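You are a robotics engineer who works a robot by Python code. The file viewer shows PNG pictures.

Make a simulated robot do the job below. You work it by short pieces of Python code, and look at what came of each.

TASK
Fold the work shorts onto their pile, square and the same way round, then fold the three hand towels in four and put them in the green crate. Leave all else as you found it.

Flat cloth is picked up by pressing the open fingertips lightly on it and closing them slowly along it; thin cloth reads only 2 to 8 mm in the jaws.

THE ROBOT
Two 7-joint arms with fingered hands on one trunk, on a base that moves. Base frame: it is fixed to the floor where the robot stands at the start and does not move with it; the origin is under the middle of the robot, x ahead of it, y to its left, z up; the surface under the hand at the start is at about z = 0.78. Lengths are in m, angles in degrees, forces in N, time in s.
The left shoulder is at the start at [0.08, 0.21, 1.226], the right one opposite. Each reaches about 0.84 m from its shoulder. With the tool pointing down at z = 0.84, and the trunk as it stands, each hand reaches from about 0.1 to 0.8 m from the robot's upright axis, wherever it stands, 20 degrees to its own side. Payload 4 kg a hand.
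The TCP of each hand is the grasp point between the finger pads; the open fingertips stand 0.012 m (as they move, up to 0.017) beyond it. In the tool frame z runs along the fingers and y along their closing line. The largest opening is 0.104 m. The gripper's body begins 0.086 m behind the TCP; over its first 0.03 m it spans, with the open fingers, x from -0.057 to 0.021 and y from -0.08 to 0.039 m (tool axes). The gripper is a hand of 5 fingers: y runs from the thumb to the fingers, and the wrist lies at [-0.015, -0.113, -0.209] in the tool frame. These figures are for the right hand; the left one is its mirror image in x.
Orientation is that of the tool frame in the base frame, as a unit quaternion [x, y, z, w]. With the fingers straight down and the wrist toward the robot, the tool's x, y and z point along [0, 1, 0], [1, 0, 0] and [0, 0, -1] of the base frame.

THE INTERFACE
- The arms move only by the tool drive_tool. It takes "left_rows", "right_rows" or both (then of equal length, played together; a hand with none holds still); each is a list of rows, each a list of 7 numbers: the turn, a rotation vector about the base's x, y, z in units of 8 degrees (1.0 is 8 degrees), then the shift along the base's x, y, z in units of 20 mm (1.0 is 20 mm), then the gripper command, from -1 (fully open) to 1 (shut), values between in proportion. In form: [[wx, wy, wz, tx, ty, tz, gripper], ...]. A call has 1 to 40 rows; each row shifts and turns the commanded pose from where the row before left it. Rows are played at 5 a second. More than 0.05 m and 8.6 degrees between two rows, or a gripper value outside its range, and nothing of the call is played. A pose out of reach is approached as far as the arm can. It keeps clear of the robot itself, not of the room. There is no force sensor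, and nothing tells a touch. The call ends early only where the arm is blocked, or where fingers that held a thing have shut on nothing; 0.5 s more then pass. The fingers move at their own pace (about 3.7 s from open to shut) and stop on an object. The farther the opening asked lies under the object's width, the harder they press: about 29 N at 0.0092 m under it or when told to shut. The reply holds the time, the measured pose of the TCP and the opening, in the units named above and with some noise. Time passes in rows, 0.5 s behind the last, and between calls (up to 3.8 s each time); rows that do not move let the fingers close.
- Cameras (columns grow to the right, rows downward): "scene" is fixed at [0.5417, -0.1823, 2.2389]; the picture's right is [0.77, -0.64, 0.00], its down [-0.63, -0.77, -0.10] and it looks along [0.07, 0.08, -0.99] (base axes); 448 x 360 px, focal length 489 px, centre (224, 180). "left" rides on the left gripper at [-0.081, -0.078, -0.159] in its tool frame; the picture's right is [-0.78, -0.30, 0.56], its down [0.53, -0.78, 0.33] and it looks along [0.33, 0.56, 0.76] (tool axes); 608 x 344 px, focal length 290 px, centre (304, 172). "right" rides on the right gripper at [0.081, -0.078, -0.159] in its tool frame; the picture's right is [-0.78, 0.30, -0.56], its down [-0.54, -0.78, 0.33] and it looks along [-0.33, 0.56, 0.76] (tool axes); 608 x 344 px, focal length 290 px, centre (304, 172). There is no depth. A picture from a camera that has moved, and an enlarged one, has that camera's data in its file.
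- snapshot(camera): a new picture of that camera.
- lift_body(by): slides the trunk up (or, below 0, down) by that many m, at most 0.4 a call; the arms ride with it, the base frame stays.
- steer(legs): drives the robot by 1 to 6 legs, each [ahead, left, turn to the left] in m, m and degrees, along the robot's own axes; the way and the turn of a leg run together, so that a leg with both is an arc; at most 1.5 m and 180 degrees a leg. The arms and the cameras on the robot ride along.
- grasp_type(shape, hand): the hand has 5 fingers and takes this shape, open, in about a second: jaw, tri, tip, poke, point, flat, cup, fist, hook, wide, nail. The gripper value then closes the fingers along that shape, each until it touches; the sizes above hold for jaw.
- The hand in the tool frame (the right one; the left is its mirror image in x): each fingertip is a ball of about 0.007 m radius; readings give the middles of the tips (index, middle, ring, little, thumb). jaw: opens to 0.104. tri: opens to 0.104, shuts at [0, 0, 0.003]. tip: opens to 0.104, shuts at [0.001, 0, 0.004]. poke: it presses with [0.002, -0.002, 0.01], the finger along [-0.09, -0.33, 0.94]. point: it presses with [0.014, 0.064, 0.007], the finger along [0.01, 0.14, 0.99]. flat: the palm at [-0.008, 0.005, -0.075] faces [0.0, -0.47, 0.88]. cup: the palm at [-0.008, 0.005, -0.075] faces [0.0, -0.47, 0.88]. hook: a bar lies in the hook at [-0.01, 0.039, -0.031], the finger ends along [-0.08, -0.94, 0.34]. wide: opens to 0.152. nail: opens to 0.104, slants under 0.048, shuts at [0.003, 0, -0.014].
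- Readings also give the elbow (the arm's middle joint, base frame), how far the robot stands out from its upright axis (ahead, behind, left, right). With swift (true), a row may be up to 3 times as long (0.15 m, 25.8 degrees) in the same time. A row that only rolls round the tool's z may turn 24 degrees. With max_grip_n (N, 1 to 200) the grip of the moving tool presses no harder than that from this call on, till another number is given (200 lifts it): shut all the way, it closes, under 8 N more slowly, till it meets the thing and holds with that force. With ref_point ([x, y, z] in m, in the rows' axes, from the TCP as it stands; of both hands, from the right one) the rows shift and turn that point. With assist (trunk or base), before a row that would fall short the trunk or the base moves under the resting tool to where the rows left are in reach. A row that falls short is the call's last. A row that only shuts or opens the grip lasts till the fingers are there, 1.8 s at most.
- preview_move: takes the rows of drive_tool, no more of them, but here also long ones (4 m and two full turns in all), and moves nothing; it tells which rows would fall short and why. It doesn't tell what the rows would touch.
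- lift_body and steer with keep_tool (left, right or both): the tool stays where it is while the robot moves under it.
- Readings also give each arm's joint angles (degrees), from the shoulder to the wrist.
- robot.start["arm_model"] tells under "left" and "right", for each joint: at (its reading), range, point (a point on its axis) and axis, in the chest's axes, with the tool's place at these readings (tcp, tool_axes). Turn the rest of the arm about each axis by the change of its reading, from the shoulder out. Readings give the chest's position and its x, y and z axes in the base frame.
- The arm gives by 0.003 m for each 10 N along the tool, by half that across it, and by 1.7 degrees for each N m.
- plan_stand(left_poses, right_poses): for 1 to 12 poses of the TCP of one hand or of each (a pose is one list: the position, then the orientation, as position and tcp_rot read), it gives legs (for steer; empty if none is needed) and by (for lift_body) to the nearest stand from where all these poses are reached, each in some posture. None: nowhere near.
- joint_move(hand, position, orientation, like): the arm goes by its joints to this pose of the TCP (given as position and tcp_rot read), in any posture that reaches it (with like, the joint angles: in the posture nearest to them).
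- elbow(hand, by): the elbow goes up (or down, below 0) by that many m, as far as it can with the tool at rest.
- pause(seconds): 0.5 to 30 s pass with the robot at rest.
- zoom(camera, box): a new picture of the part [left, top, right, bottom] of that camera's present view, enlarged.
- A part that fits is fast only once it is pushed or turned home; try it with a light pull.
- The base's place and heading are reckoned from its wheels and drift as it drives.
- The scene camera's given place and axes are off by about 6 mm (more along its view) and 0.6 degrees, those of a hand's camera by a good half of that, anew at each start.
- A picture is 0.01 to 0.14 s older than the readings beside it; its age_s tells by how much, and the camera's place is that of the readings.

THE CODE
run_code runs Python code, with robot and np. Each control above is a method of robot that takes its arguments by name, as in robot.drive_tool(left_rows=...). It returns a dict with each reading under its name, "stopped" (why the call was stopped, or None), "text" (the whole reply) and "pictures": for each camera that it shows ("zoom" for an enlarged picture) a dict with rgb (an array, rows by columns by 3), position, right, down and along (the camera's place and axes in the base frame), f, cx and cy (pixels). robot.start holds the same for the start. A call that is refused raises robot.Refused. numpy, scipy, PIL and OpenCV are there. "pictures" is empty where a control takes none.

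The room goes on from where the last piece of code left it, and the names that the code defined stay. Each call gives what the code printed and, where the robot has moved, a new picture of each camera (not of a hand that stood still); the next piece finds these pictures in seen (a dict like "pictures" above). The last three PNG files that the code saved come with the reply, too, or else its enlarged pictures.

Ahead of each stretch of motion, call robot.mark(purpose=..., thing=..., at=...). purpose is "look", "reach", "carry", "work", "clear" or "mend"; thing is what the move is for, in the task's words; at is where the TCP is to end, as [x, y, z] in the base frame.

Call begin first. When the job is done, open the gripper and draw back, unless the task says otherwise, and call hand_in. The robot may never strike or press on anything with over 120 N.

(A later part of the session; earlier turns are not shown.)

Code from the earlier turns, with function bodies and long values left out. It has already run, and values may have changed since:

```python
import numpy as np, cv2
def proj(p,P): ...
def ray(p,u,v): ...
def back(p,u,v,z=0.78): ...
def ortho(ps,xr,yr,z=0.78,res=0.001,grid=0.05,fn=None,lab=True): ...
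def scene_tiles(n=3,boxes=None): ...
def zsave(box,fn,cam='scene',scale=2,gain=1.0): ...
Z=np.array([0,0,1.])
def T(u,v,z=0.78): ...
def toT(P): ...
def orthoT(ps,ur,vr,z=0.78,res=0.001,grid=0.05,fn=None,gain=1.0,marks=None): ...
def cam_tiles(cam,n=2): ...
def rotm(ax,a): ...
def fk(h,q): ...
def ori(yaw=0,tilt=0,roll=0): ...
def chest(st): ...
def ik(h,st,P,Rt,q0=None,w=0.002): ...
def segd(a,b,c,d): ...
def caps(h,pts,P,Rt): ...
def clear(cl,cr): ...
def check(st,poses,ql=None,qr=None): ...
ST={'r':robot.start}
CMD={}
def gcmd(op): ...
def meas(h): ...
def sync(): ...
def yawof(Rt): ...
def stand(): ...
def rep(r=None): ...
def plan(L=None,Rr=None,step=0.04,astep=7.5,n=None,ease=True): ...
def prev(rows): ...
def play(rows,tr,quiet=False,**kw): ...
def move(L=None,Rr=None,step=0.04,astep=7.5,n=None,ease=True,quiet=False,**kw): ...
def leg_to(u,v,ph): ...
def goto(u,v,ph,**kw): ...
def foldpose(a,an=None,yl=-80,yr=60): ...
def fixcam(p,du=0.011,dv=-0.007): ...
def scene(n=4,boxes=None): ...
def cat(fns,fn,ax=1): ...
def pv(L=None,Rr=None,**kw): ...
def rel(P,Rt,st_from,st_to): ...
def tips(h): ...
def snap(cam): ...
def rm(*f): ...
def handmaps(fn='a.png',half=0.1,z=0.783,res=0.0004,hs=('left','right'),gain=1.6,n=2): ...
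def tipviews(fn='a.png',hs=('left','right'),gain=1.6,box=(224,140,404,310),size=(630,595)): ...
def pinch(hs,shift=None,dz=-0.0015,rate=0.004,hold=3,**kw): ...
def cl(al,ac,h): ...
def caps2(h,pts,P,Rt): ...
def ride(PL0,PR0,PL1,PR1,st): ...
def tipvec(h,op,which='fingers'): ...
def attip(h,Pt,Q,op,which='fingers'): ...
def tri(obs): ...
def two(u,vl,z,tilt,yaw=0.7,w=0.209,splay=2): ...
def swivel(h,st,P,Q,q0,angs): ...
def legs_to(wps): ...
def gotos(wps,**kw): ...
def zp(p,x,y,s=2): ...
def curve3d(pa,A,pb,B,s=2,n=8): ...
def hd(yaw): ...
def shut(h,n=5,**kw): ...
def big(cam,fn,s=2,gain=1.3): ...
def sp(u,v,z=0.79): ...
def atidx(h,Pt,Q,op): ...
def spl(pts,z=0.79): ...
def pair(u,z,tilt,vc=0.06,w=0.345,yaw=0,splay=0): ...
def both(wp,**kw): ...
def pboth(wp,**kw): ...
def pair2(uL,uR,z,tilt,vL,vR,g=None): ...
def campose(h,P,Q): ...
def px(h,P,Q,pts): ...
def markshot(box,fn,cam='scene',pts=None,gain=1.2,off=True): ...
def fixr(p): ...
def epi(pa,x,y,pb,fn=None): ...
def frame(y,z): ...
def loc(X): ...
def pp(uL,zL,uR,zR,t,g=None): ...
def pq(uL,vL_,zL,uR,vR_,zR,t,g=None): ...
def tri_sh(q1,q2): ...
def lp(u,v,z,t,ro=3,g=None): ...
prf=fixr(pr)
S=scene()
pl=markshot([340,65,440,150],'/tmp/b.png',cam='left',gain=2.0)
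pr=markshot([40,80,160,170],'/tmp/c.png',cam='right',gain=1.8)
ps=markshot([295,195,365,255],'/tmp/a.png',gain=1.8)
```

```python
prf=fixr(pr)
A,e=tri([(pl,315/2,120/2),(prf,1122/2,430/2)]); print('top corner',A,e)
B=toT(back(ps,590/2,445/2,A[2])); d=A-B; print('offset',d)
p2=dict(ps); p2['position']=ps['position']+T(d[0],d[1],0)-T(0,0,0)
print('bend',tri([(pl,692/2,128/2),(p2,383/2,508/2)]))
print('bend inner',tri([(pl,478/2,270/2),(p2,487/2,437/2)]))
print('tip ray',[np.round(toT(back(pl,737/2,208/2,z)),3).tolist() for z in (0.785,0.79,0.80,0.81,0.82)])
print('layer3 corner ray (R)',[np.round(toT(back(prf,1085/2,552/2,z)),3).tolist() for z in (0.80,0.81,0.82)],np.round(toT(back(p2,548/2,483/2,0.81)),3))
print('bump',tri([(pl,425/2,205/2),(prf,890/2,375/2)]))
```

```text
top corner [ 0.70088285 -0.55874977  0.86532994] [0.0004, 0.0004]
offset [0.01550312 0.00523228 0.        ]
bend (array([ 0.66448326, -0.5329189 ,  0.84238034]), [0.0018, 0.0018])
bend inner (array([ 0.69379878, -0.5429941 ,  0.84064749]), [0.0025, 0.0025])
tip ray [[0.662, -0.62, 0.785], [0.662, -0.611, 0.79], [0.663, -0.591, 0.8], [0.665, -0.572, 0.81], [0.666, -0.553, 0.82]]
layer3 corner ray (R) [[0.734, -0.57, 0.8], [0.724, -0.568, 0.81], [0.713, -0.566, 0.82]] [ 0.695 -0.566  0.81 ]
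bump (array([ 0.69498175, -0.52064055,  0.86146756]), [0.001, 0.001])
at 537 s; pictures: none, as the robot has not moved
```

```python
robot.mark(purpose='mend',thing='orange hand towel',at=T(0.768,-0.545,1.075).tolist())
L=[lp(0.77,-0.43,0.925,22),lp(0.768,-0.51,1.0,18),lp(0.768,-0.545,1.075,16)]
if 'every row' in pv(L,None,step=0.02)['text']:
    r=move(L,None,step=0.02)
    pl=markshot([150,40,560,344],'/tmp/b.png',cam='left',gain=1.5)
    pr=markshot([0,0,300,200],'/tmp/c.png',cam='right',gain=1.3)
    S=scene()
    orthoT(S,(0.58,0.96),(-0.70,-0.25),z=0.82,fn='/tmp/a.png',gain=1.4,res=0.0005)
```

```text
16 rows: every row is in reach
t=540.6 stopped=None stand=[  0.158  -0.297 -13.9     1.331]
  left T [ 0.7693 -0.548   1.0751] err [ 1.3 -3.   0.1] yaw -91 z [ 0.05 -0.27 -0.96] open 0.0058 q [-12, 65, -10, 34, 54, -69, -65] elb [ 0.53 -0.22  1.19]
  right T [ 0.4549 -0.6193  1.0498] err [ 1.1 -3.1 -1.1] yaw -14 z [ 0.37 -0.1  -0.93] open 0.0357 q [25, -30, 1, 140, 26, -56, -28] elb [ 0.06 -0.41  1.08]
at 542 s; pictures: scene, left, b.png, c.png, a.png
```

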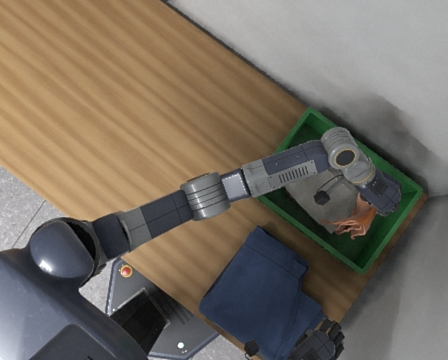

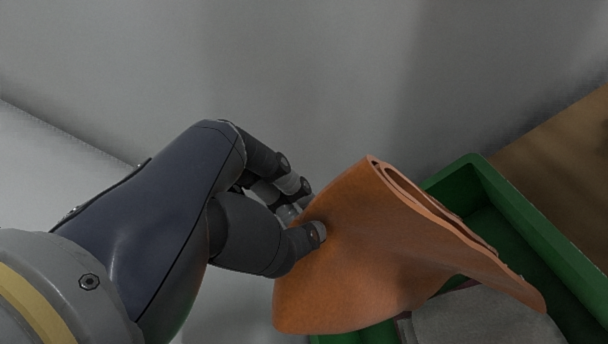

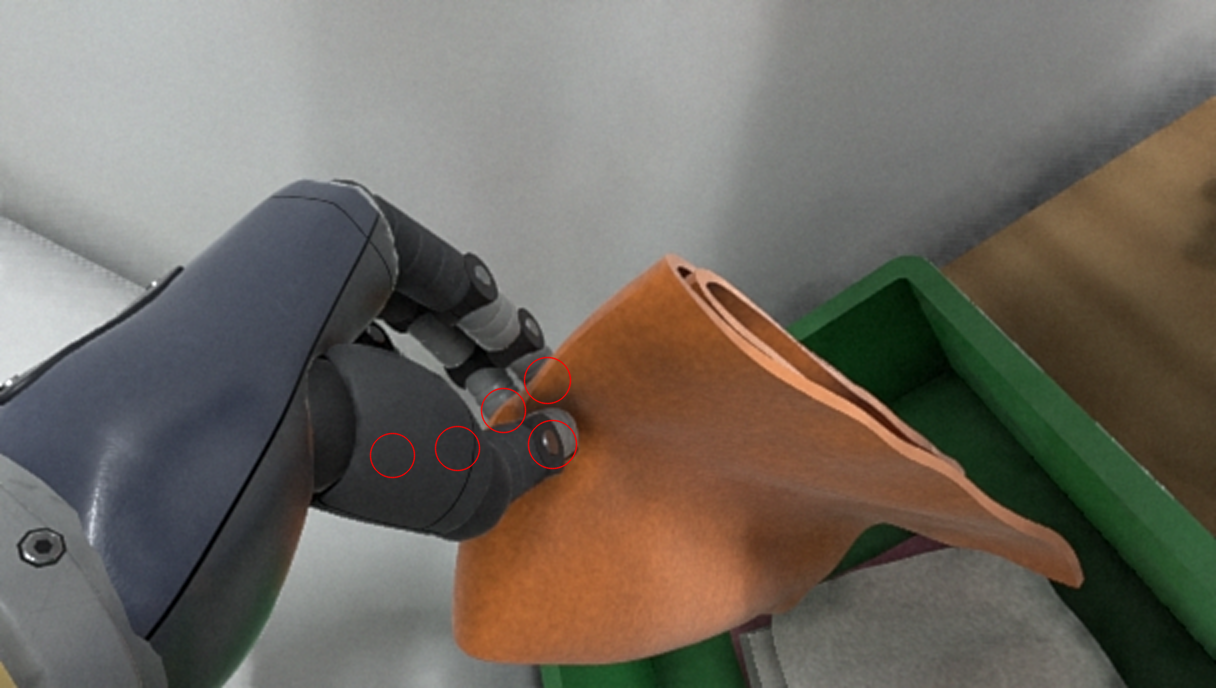

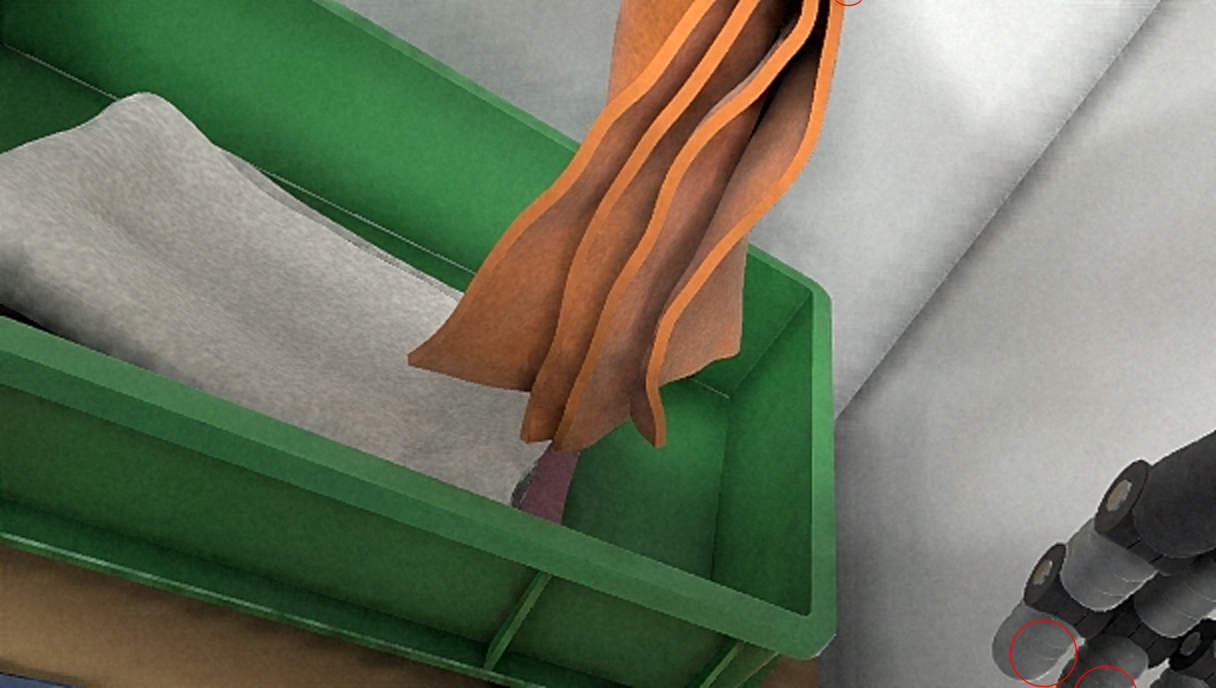

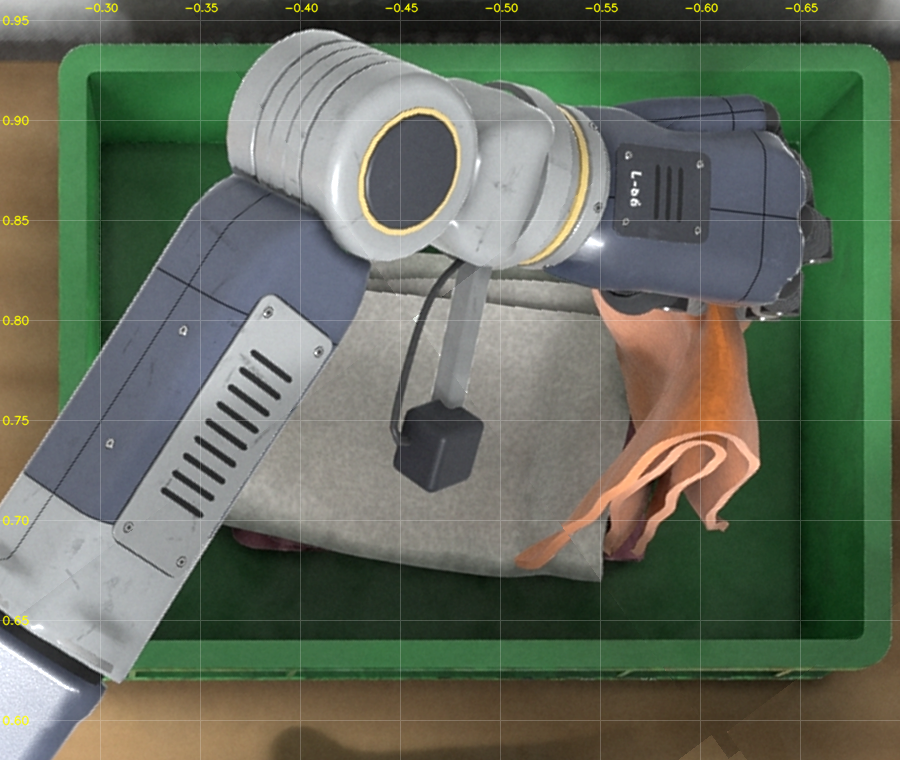

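```python
prf=fixr(pr)
print('L1 corner',tri([(pl,1080/2,582/2),(prf,410/2,360/2)]))
ps=markshot([300,175,390,250],'/tmp/a.png',gain=1.8)
markshot([80,100,170,160],'/tmp/c.png',cam='right',gain=1.9)
markshot([380,250,600,344],'/tmp/b.png',cam='left',gain=1.9)
for q in [(527,440),(560,450),(660,445),(738,352)]:
    print(q,[np.round(toT(back(prf,q[0]/2,q[1]/2,z)),3).tolist() for z in (0.85,0.865,0.88)])
print('white roll',[np.round(toT(back(prf,520/2,485/2,z)),3).tolist() for z in (0.82,0.835,0.85)])
```

```text
L1 corner (array([ 0.67610958, -0.49960441,  0.9052377 ]), [0.0081, 0.0081])
(527, 440) [[0.723, -0.54, 0.85], [0.705, -0.538, 0.865], [0.687, -0.537, 0.88]]
(560, 450) [[0.726, -0.553, 0.85], [0.708, -0.551, 0.865], [0.69, -0.549, 0.88]]
(660, 445) [[0.759, -0.594, 0.85], [0.74, -0.59, 0.865], [0.72, -0.586, 0.88]]
(738, 352) [[0.872, -0.626, 0.85], [0.847, -0.62, 0.865], [0.822, -0.615, 0.88]]
white roll [[0.727, -0.546, 0.82], [0.711, -0.545, 0.835], [0.694, -0.543, 0.85]]
at 544 s; pictures: a.png, c.png, b.png
```

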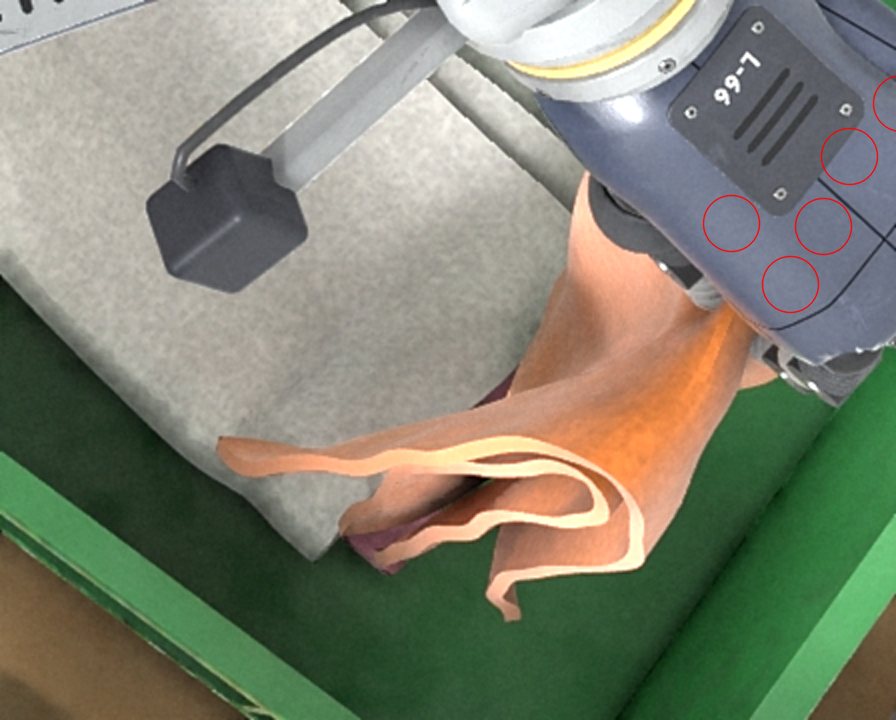

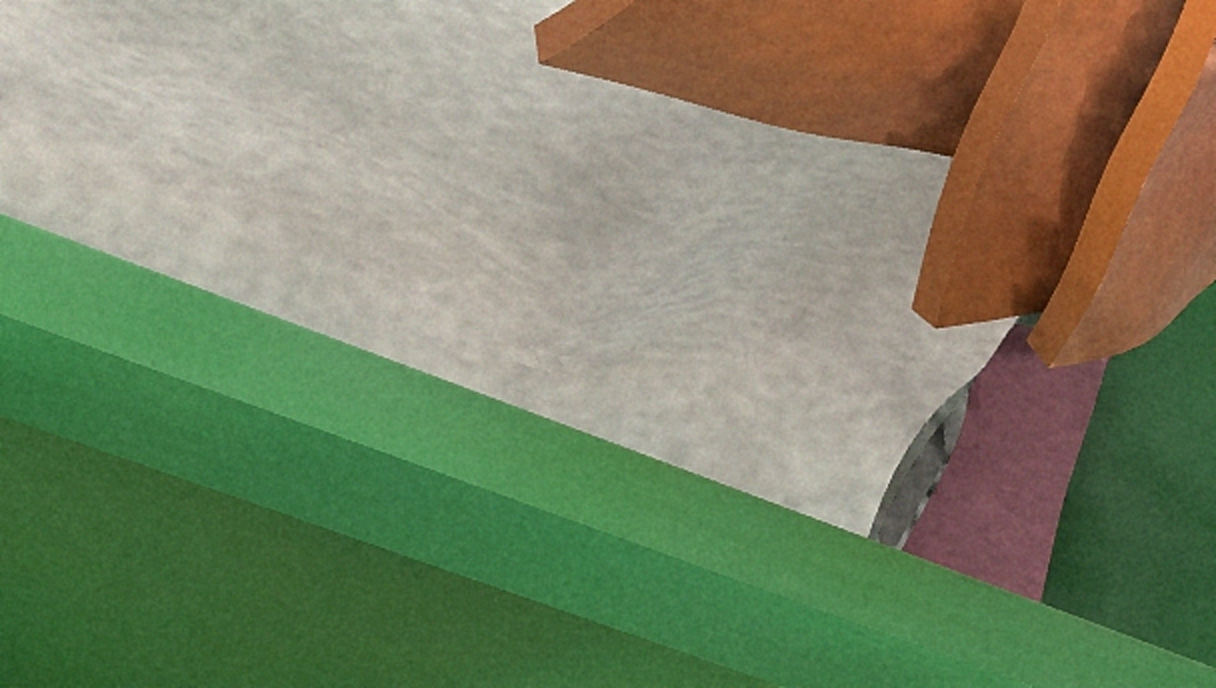

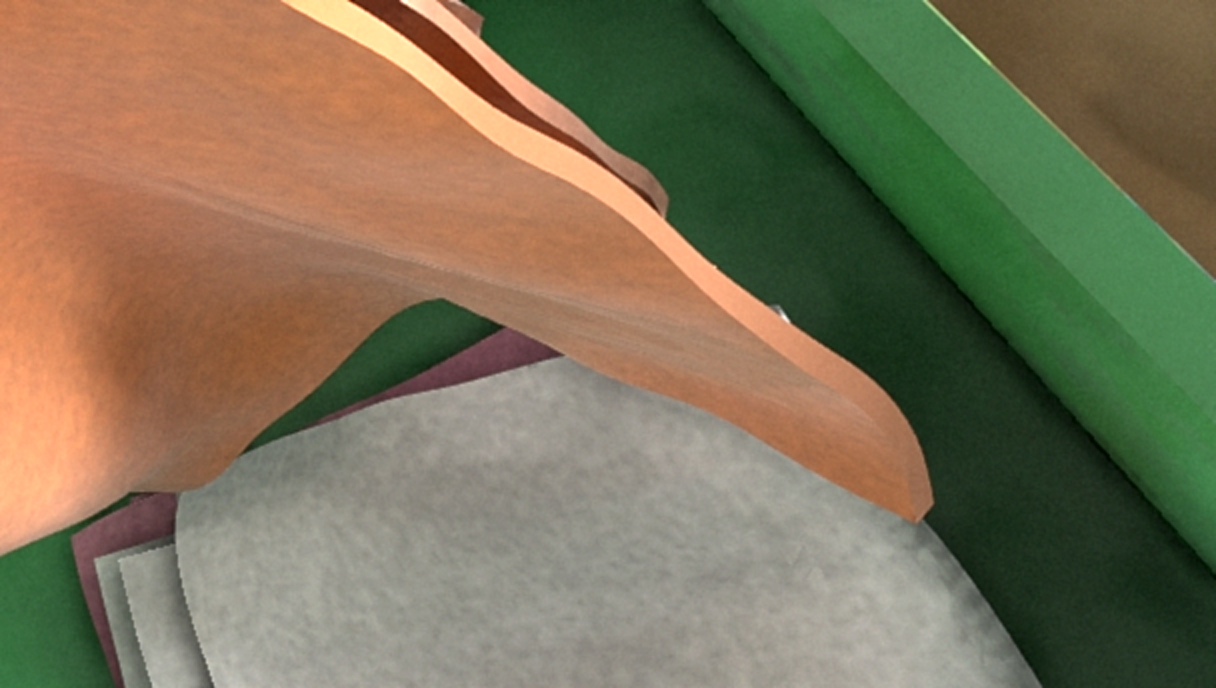

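```python
L1=[lp(0.79,-0.59,1.05,26,7),lp(0.792,-0.595,1.005,28,8),lp(0.787,-0.545,0.998,26,6),lp(0.78,-0.495,0.98,24,4)]
L2=[lp(0.775,-0.455,0.95,23),lp(0.773,-0.42,0.912,23),lp(0.773,-0.397,0.872,23)]
r0=ST['r']
check(stand(),[(a[0],a[1],CMD['right'][0],CMD['right'][1]) for a in L1+L2],np.array(r0['left_joint angles']),np.array(r0['right_joint angles']))
pv(L1+L2,None,step=0.02)
```

```text
L [-15.  72.  -1.   8.  65. -56. -92.] 0.000 0 elb [ 0.53 -0.25  1.22] | R [ 24. -29.  -2. 140.  23. -55. -26.] 0.000 0 elb [ 0.05 -0.42  1.08] clr 0.242
L [ -16.   70.    3.    2.   69.  -51. -103.] 0.006 2 elb [ 0.52 -0.25  1.21] | R [ 24. -29.  -2. 140.  23. -55. -26.] 0.000 0 elb [ 0.05 -0.42  1.08] clr 0.232
L [-12.  64.   0.  14.  66. -59. -95.] 0.000 0 elb [ 0.52 -0.22  1.18] | R [ 24. -29.  -2. 140.  23. -55. -26.] 0.000 0 elb [ 0.05 -0.42  1.08] clr 0.253
L [ -7.  56.  -1.  26.  63. -66. -90.] 0.000 0 elb [ 0.51 -0.2   1.15] | R [ 24. -29.  -2. 140.  23. -55. -26.] 0.000 0 elb [ 0.05 -0.42  1.08] clr 0.270
L [ -3.  52.  -1.  28.  63. -68. -92.] 0.000 0 elb [ 0.5  -0.18  1.13] | R [ 24. -29.  -2. 140.  23. -55. -26.] 0.000 0 elb [ 0.05 -0.42  1.08] clr 0.282
L [   0.   50.   -0.   24.   64.  -69. -100.] 0.000 0 elb [ 0.49 -0.16  1.12] | R [ 24. -29.  -2. 140.  23. -55. -26.] 0.000 0 elb [ 0.05 -0.42  1.08] clr 0.291
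L [   2.   53.    1.   11.   66.  -67. -111.] 0.000 0 elb [ 0.51 -0.16  1.13] | R [ 24. -29.  -2. 140.  23. -55. -26.] 0.000 0 elb [ 0.05 -0.42  1.08] clr 0.298
20 rows: left hand would fall short: row 5, 6 (row 5: joint 4 at its end (1 is at the shoulder); short by 0.009 m and 0.0 degrees; another posture of the arm reaches the last pose; with assist the robot looks for a place from which the rows are in reach)
at 544 s; pictures: scene
```

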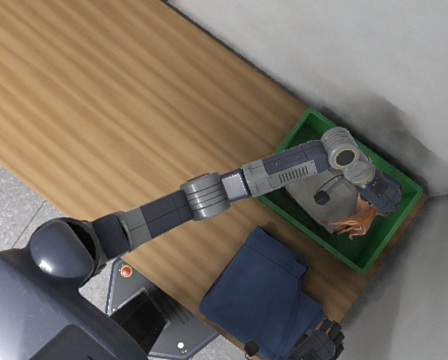

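```python
def lq(u,v,z,t,ro=3,yw=-86,g=None): return (T(u,v,z),ori(yw,t,ro),g)
L1=[lq(0.783,-0.585,1.04,25,6),lq(0.787,-0.595,1.005,28,7),lq(0.784,-0.545,0.998,26,6),lq(0.779,-0.495,0.98,24,4)]
L2=[lq(0.775,-0.455,0.95,23),lq(0.773,-0.42,0.912,23),lq(0.773,-0.397,0.872,23)]
st=stand().copy(); st[3]-=0.03
r0=ST['r']
check(st,[(a[0],a[1],CMD['right'][0]-Z*0.03,CMD['right'][1]) for a in L1+L2],np.array(r0['left_joint angles']),np.array(r0['right_joint angles']))
robot.mark(purpose='mend',thing='orange hand towel',at=L2[-1][0].tolist())
r=robot.lift_body(by=-0.03); ST['r']=r; sync(); rep()
if 'every row' in pv(L1+L2,None,step=0.015)['text']:
    r=move(L1,None,step=0.015)
    pl=markshot([150,40,560,344],'/tmp/b.png',cam='left',gain=1.5)
    pr=markshot([0,0,300,200],'/tmp/c.png',cam='right',gain=1.3)
    S=scene()
    orthoT(S,(0.58,0.96),(-0.70,-0.25),z=0.82,fn='/tmp/a.png',gain=1.4,res=0.0005)
```

```text
Traceback (most recent call last):
  File "code247", line 5, in <module>
    st=stand().copy(); st[3]-=0.03
       ^^^^^^^^^^^^
AttributeError: 'tuple' object has no attribute 'copy'
at 544 s; pictures: none, as the robot has not moved
```

```python
st=np.array(stand(),float); st[3]-=0.03
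r0=ST['r']
check(st,[(a[0],a[1],CMD['right'][0]-Z*0.03,CMD['right'][1]) for a in L1+L2],np.array(r0['left_joint angles']),np.array(r0['right_joint angles']))
robot.mark(purpose='mend',thing='orange hand towel',at=L2[-1][0].tolist())
r=robot.lift_body(by=-0.03); ST['r']=r; sync(); rep()
if 'every row' in pv(L1+L2,None,step=0.015)['text']:
    r=move(L1,None,step=0.015)
    pl=markshot([150,40,560,344],'/tmp/b.png',cam='left',gain=1.5)
    pr=markshot([0,0,300,200],'/tmp/c.png',cam='right',gain=1.3)
    S=scene()
    orthoT(S,(0.58,0.96),(-0.70,-0.25),z=0.82,fn='/tmp/a.png',gain=1.4,res=0.0005)
```

```text
L [-15.  65.  -5.  27.  60. -57. -75.] 0.000 0 elb [ 0.51 -0.24  1.15] | R [ 24. -29.  -2. 140.  23. -55. -26.] 0.000 0 elb [ 0.05 -0.42  1.05] clr 0.240
L [-16.  66.  -1.  16.  66. -53. -89.] 0.000 0 elb [ 0.51 -0.25  1.16] | R [ 24. -29.  -2. 140.  23. -55. -26.] 0.000 0 elb [ 0.05 -0.42  1.05] clr 0.225
L [-11.  58.  -3.  31.  62. -59. -81.] 0.000 0 elb [ 0.5  -0.21  1.12] | R [ 24. -29.  -2. 140.  23. -55. -26.] 0.000 0 elb [ 0.05 -0.42  1.05] clr 0.251
L [ -7.  52.  -4.  39.  60. -65. -79.] 0.000 0 elb [ 0.49 -0.19  1.1 ] | R [ 24. -29.  -2. 140.  23. -55. -26.] 0.000 0 elb [ 0.05 -0.42  1.05] clr 0.269
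L [ -3.  48.  -3.  41.  61. -68. -82.] 0.000 0 elb [ 0.49 -0.17  1.09] | R [ 24. -29.  -2. 140.  23. -55. -26.] 0.000 0 elb [ 0.05 -0.42  1.05] clr 0.284
L [  1.  45.  -2.  38.  62. -69. -89.] 0.000 0 elb [ 0.48 -0.16  1.07] | R [ 24. -29.  -2. 140.  23. -55. -26.] 0.000 0 elb [ 0.05 -0.42  1.05] clr 0.293
L [  3.  45.  -1.  31.  64. -68. -97.] 0.000 0 elb [ 0.48 -0.15  1.07] | R [ 24. -29.  -2. 140.  23. -55. -26.] 0.000 0 elb [ 0.05 -0.42  1.05] clr 0.298
t=544.9 stopped=None stand=[  0.158  -0.297 -13.9     1.301]
  left T [ 0.7688 -0.5472  1.0459] err [0. 0. 0.] yaw -91 z [ 0.05 -0.27 -0.96] open 0.0044 q [-12, 65, -11, 34, 55, -69, -65] elb [ 0.53 -0.22  1.16]
  right T [ 0.4546 -0.6187  1.0207] err [0. 0. 0.] yaw -15 z [ 0.37 -0.1  -0.93] open 0.0357 q [24, -30, 0, 140, 25, -56, -28] elb [ 0.06 -0.41  1.05]
24 rows: every row is in reach
t=548.5 stopped=None stand=[  0.158  -0.297 -13.9     1.301]
  left T [ 0.7787 -0.4947  0.9789] err [-0.3  0.3 -1.1] yaw -88 z [ 0.09 -0.4  -0.91] open 0.002 q [-7, 51, -4, 40, 60, -66, -78] elb [ 0.5  -0.19  1.1 ]
  right T [ 0.4547 -0.6189  1.0198] err [ 0.1 -0.2 -0.9] yaw -15 z [ 0.36 -0.1  -0.93] open 0.0357 q [24, -30, 1, 140, 26, -56, -28] elb [ 0.06 -0.41  1.05]
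at 549 s; pictures: scene, right, left, b.png, c.png, a.png
```

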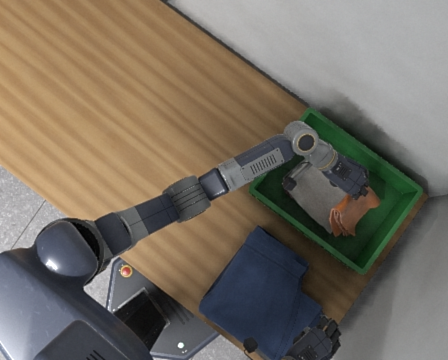

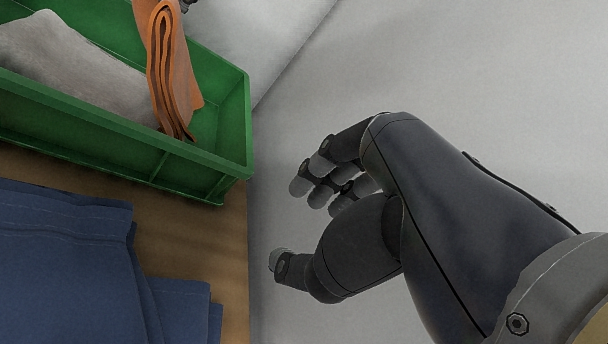

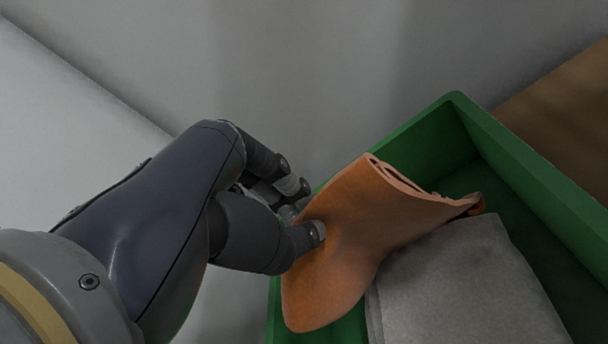

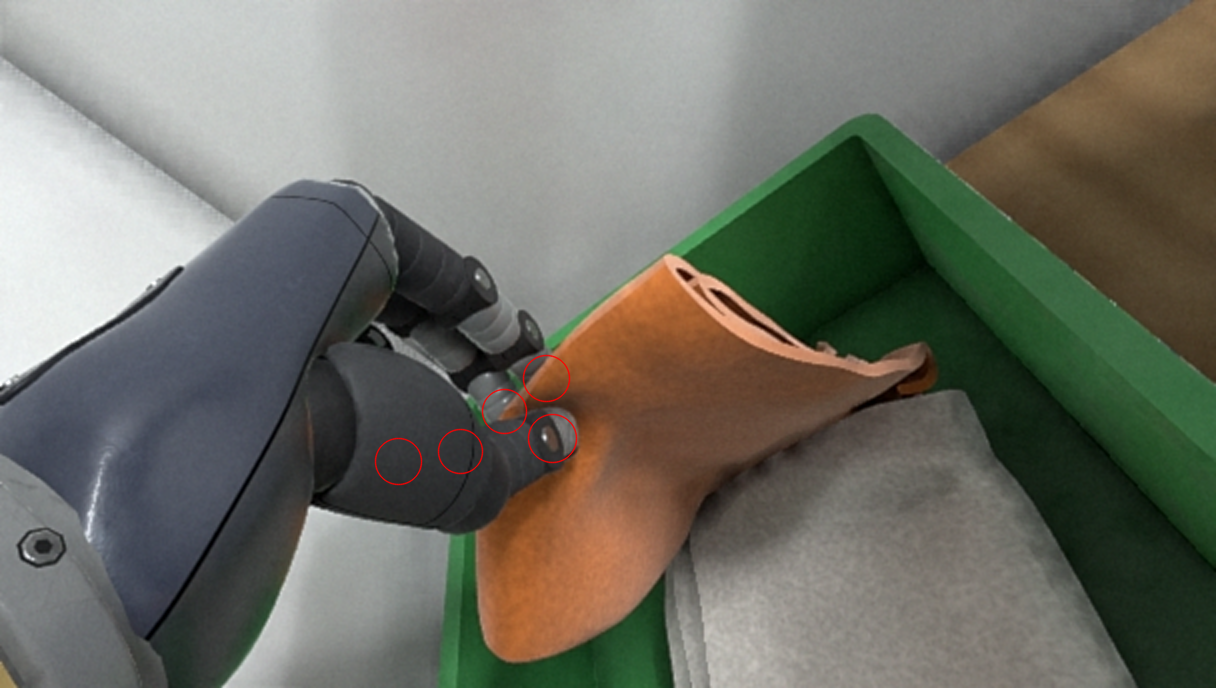

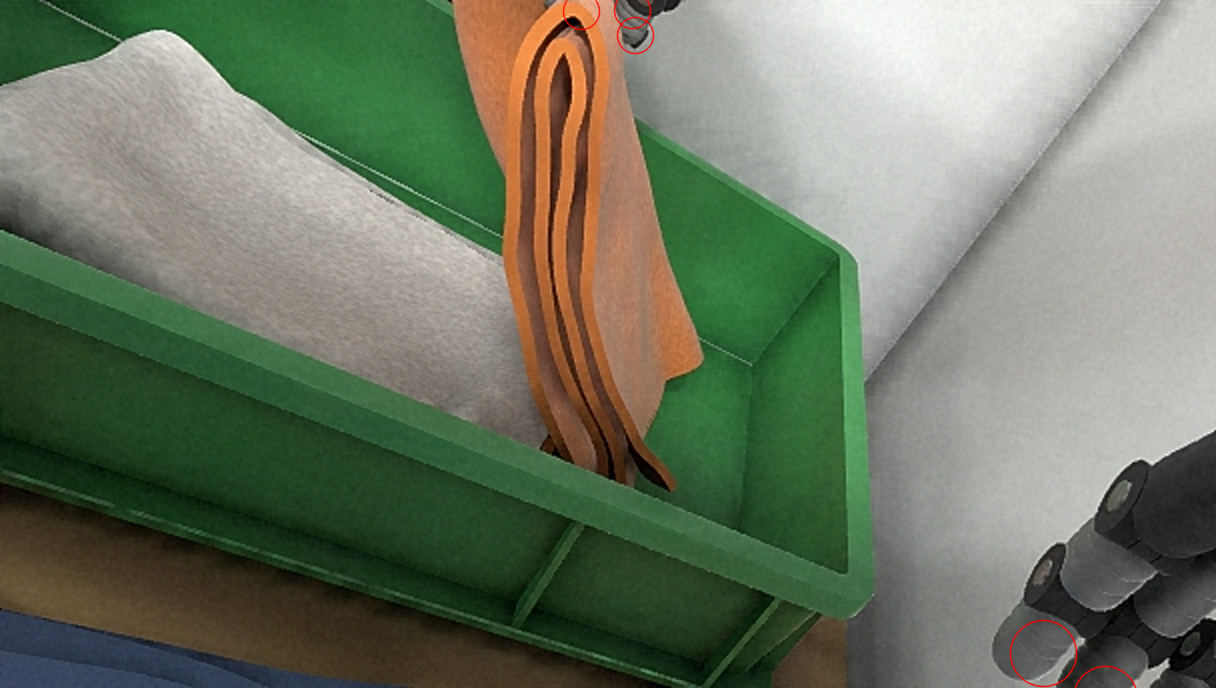

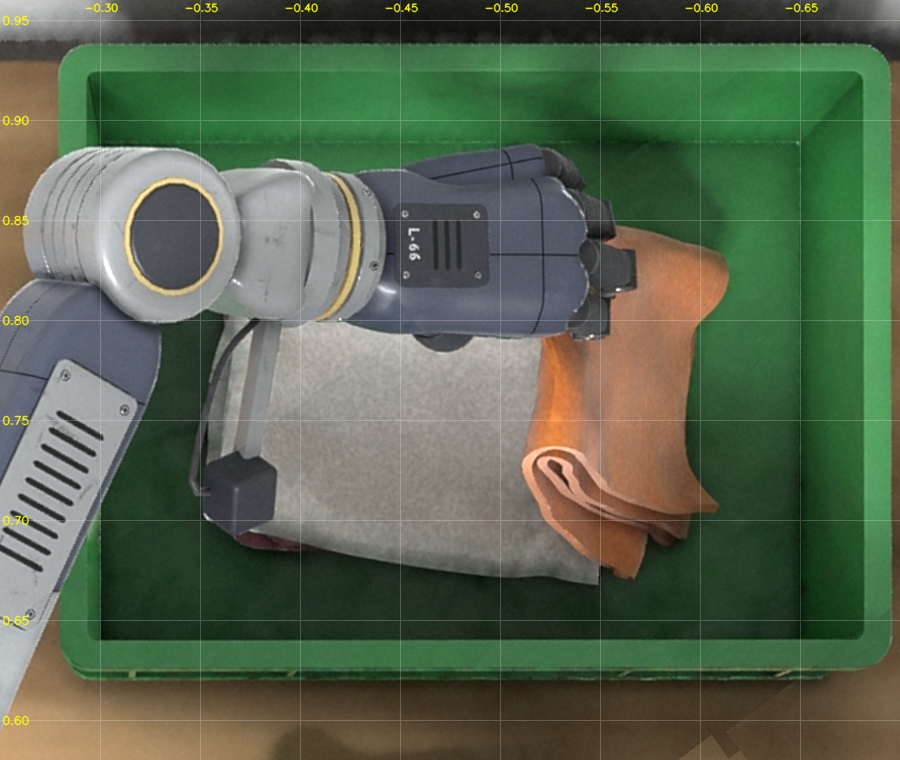

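```python
L2=[lq(0.776,-0.455,0.948,23,yw=-87),lq(0.774,-0.42,0.908,23,yw=-88),lq(0.774,-0.396,0.868,23,yw=-88)]
r=move(L2,None,step=0.018)
pl=markshot([230,40,500,344],'/tmp/b.png',cam='left',gain=1.6)
pr=markshot([0,0,300,200],'/tmp/c.png',cam='right',gain=1.3)
S=scene()
orthoT(S,(0.58,0.96),(-0.70,-0.25),z=0.84,fn='/tmp/a.png',gain=1.4,res=0.0005)
```

```text
t=551.5 stopped=None stand=[  0.158  -0.297 -13.9     1.301]
  left T [ 0.7739 -0.3955  0.8668] err [-0.1  0.5 -1.2] yaw -89 z [ 0.06 -0.39 -0.92] open 0.002 q [3, 46, -1, 28, 64, -69, -100] elb [ 0.49 -0.15  1.08]
  right T [ 0.4547 -0.6187  1.0199] err [ 0.1 -0.  -0.8] yaw -15 z [ 0.36 -0.1  -0.93] open 0.0357 q [24, -30, 1, 140, 25, -56, -28] elb [ 0.06 -0.41  1.05]
at 552 s; pictures: scene, left, b.png, c.png, a.png
```

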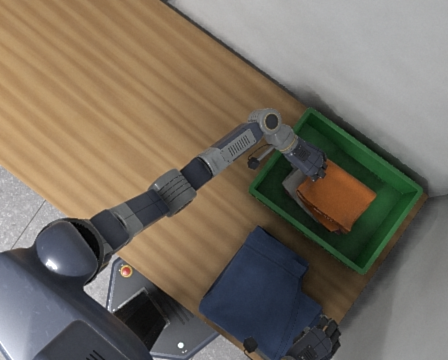

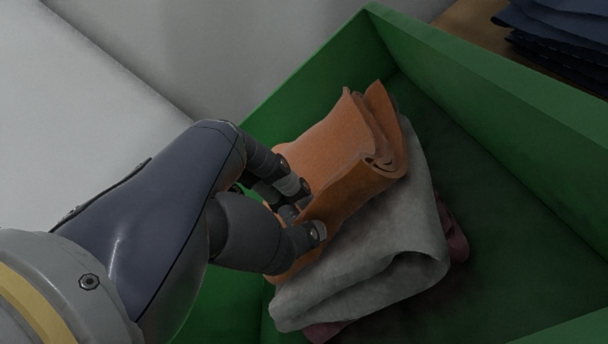

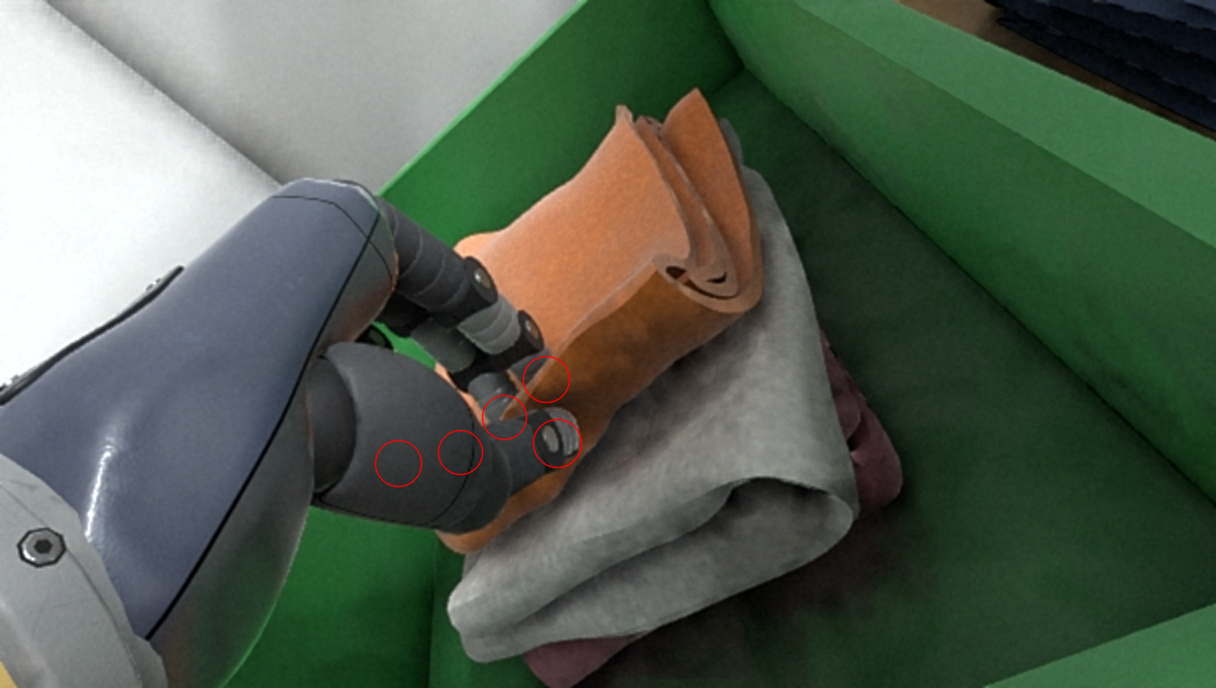

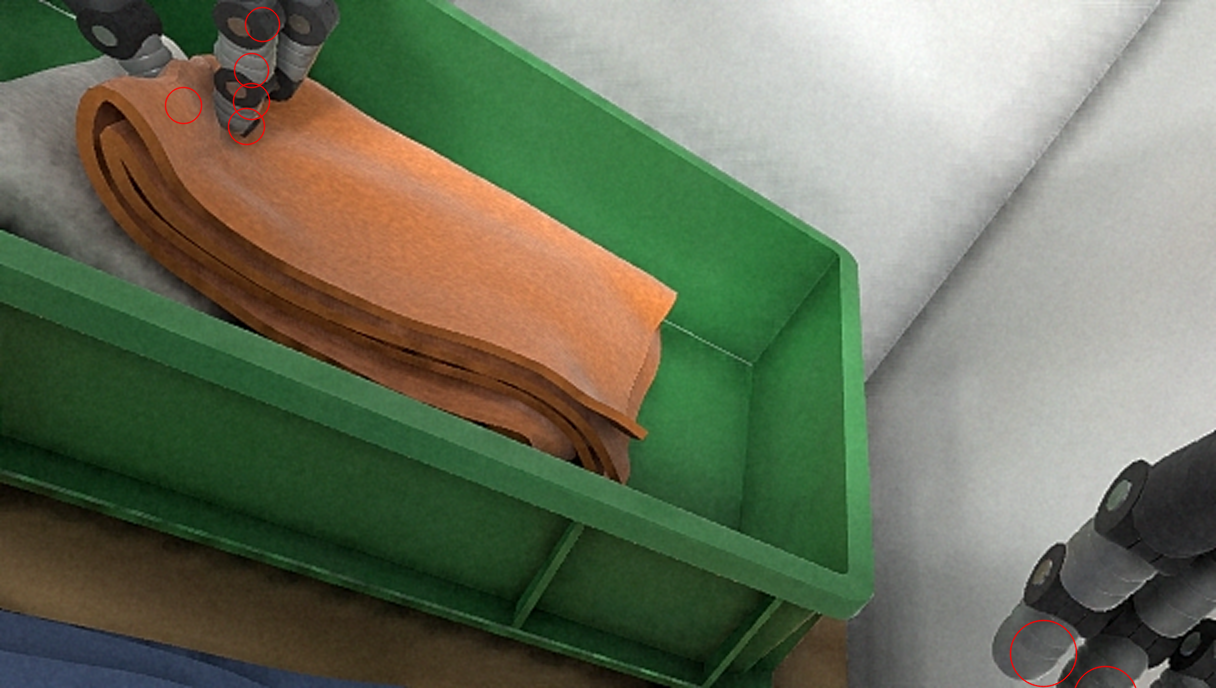

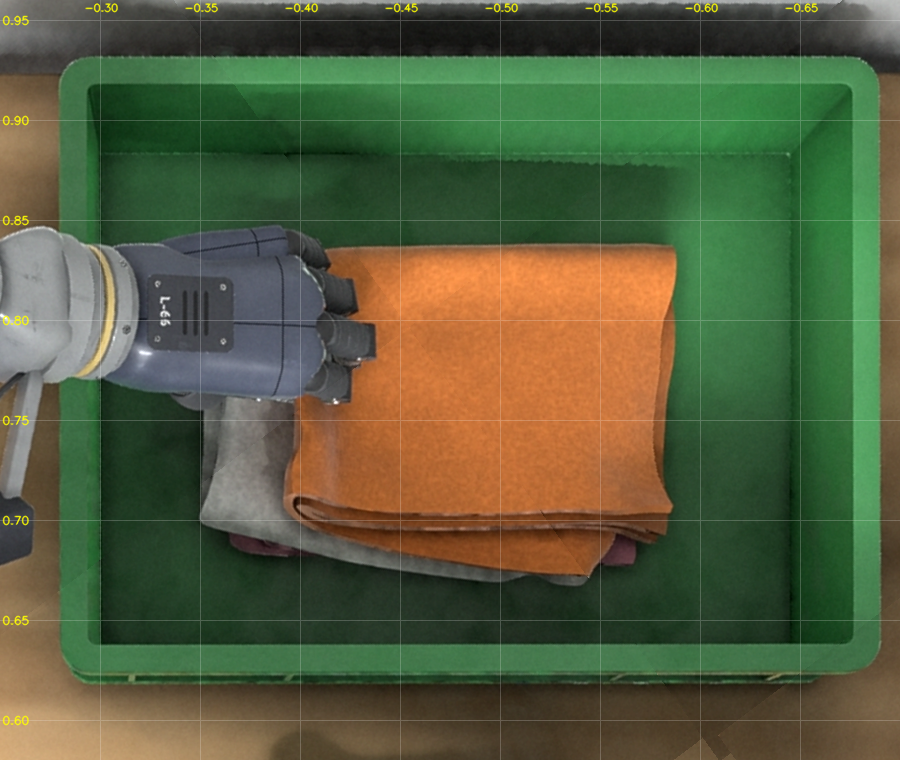

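```python
robot.mark(purpose='clear',thing='orange hand towel',at=T(0.774,-0.375,0.874).tolist())
L=[lq(0.774,-0.388,0.870,21,yw=-88,g=gcmd(0.02)),lq(0.774,-0.374,0.873,18,yw=-88,g=gcmd(0.04))]
r=move(L,None,n=8,ease=False,max_grip_n=200)
print(np.round(tips('left'),3))
pl=markshot([230,40,500,344],'/tmp/b.png',cam='left',gain=1.6)
pr=markshot([0,0,300,200],'/tmp/c.png',cam='right',gain=1.3)
S=scene()
orthoT(S,(0.58,0.96),(-0.70,-0.25),z=0.84,fn='/tmp/a.png',gain=1.4,res=0.0005)
```

```text
t=553.5 stopped=None stand=[  0.158  -0.297 -13.9     1.301]
  left T [ 0.7743 -0.3733  0.8729] err [ 0.3  0.7 -0.1] yaw -89 z [ 0.06 -0.31 -0.95] open 0.0398 q [4, 44, -4, 35, 59, -71, -94] elb [ 0.48 -0.14  1.07]
  right T [ 0.4548 -0.6185  1.0199] err [ 0.2  0.1 -0.8] yaw -15 z [ 0.36 -0.1  -0.93] open 0.0357 q [24, -30, 1, 140, 25, -56, -28] elb [ 0.06 -0.41  1.05]
[[ 0.769 -0.401  0.877]
 [ 0.786 -0.4    0.877]
 [ 0.802 -0.399  0.883]
 [ 0.817 -0.397  0.897]
 [ 0.774 -0.348  0.862]]
at 554 s; pictures: scene, left, b.png, c.png, a.png
```

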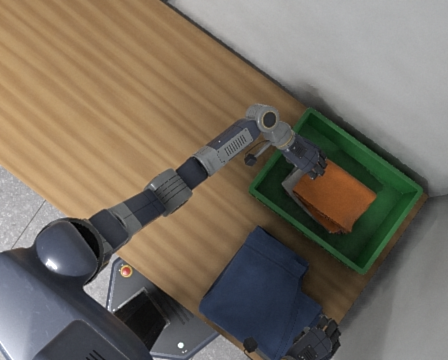

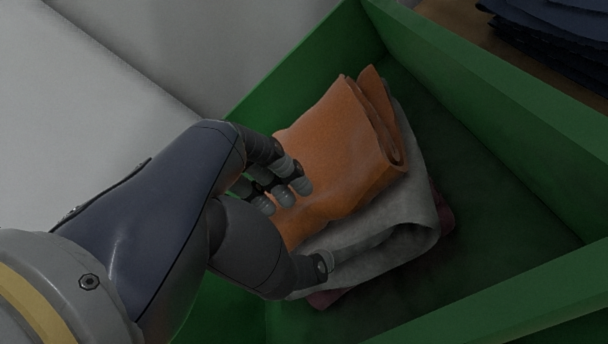

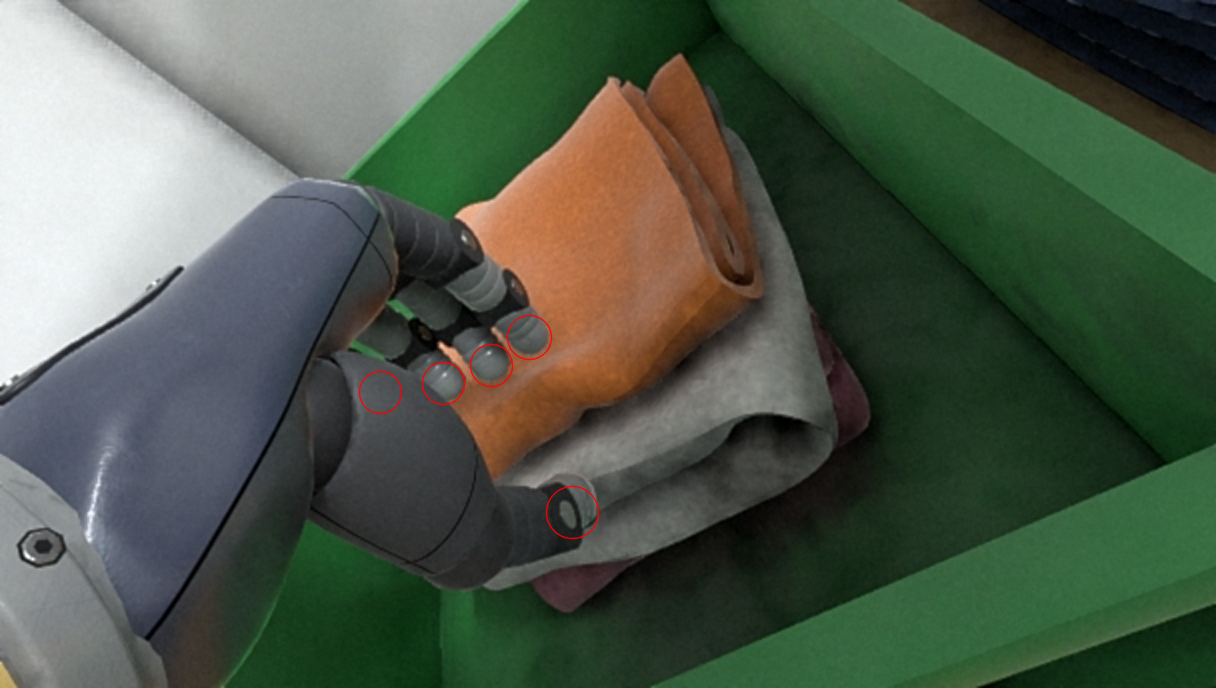

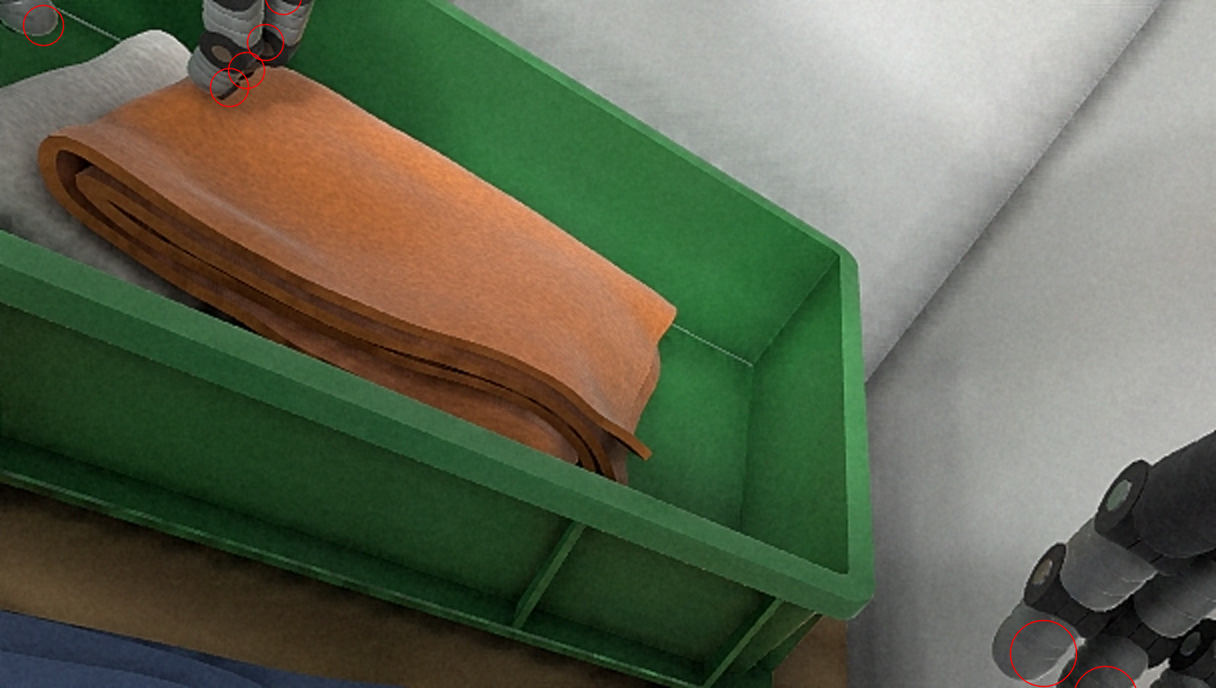

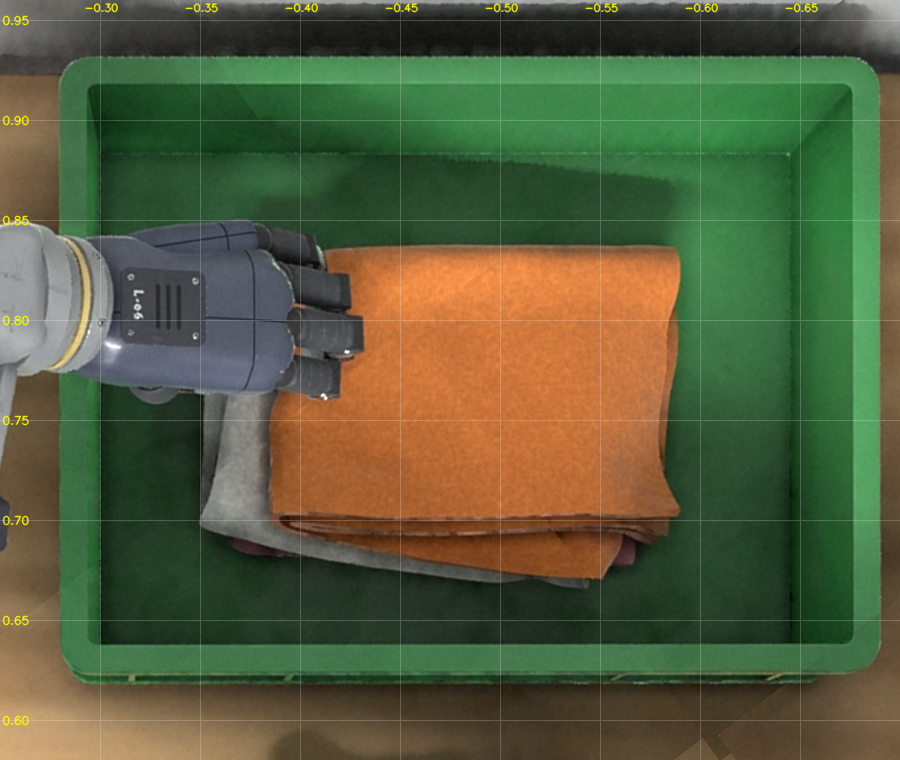

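```python
L=[lq(0.772,-0.37,0.925,18,yw=-88,g=gcmd(0.05)),lq(0.70,-0.31,1.0,18,yw=-72,g=gcmd(0.08)),lq(0.57,-0.21,1.03,18,ro=0,yw=-45,g=-1.0)]
Rr=[(None,None,gcmd(0.05)),(None,None,gcmd(0.08)),(None,None,-1.0)]
r0=ST['r']
check(stand(),[(a[0],a[1],CMD['right'][0],CMD['right'][1]) for a in L],np.array(r0['left_joint angles']),np.array(r0['right_joint angles']))
if 'every row' in pv(L,Rr,step=[0.02,0.03,0.035])['text']:
    robot.mark(purpose='clear',thing='orange hand towel',at=L[-1][0].tolist())
    r=move(L,Rr,step=[0.02,0.03,0.035])
    S=scene()
    orthoT(S,(0.2,0.96),(-0.76,-0.2),z=0.84,fn='/tmp/a.png',gain=1.4,res=0.0008)
    pl=markshot([0,0,608,344],'/tmp/b.png',cam='left',gain=1.4)
    pr=markshot([0,0,608,344],'/tmp/c.png',cam='right',gain=1.3)
```

```text
L [  6.  44.  -4.  45.  57. -77. -85.] 0.000 0 elb [ 0.48 -0.14  1.07] | R [ 24. -29.  -1. 139.  23. -56. -26.] 0.000 0 elb [ 0.06 -0.42  1.05] clr 0.308
L [ 10.  24.  -1.  90.  48. -86. -59.] 0.000 0 elb [ 0.39 -0.12  1.02] | R [ 24. -29.  -1. 139.  23. -56. -26.] 0.000 0 elb [ 0.06 -0.42  1.05] clr 0.307
L [ 18.  -7.   7. 132.  43. -87. -42.] 0.000 0 elb [ 0.23 -0.12  1.01] | R [ 24. -29.  -1. 139.  23. -56. -26.] 0.000 0 elb [ 0.06 -0.42  1.05] clr 0.249
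14 rows: every row is in reach
t=557.4 stopped=None stand=[  0.158  -0.297 -13.9     1.302]
  left T [ 0.5697 -0.2105  1.0287] err [-0.3 -0.5 -1.3] yaw -45 z [ 0.22 -0.22 -0.95] open 0.0972 q [20, -8, 4, 132, 43, -86, -43] elb [ 0.23 -0.12  1.01]
  right T [ 0.4544 -0.6184  1.0199] err [-0.1  0.2 -0.8] yaw -15 z [ 0.36 -0.1  -0.93] open 0.101 q [24, -29, 0, 139, 25, -56, -28] elb [ 0.06 -0.41  1.05]
at 560 s; pictures: scene, right, left, a.png, b.png, c.png
```

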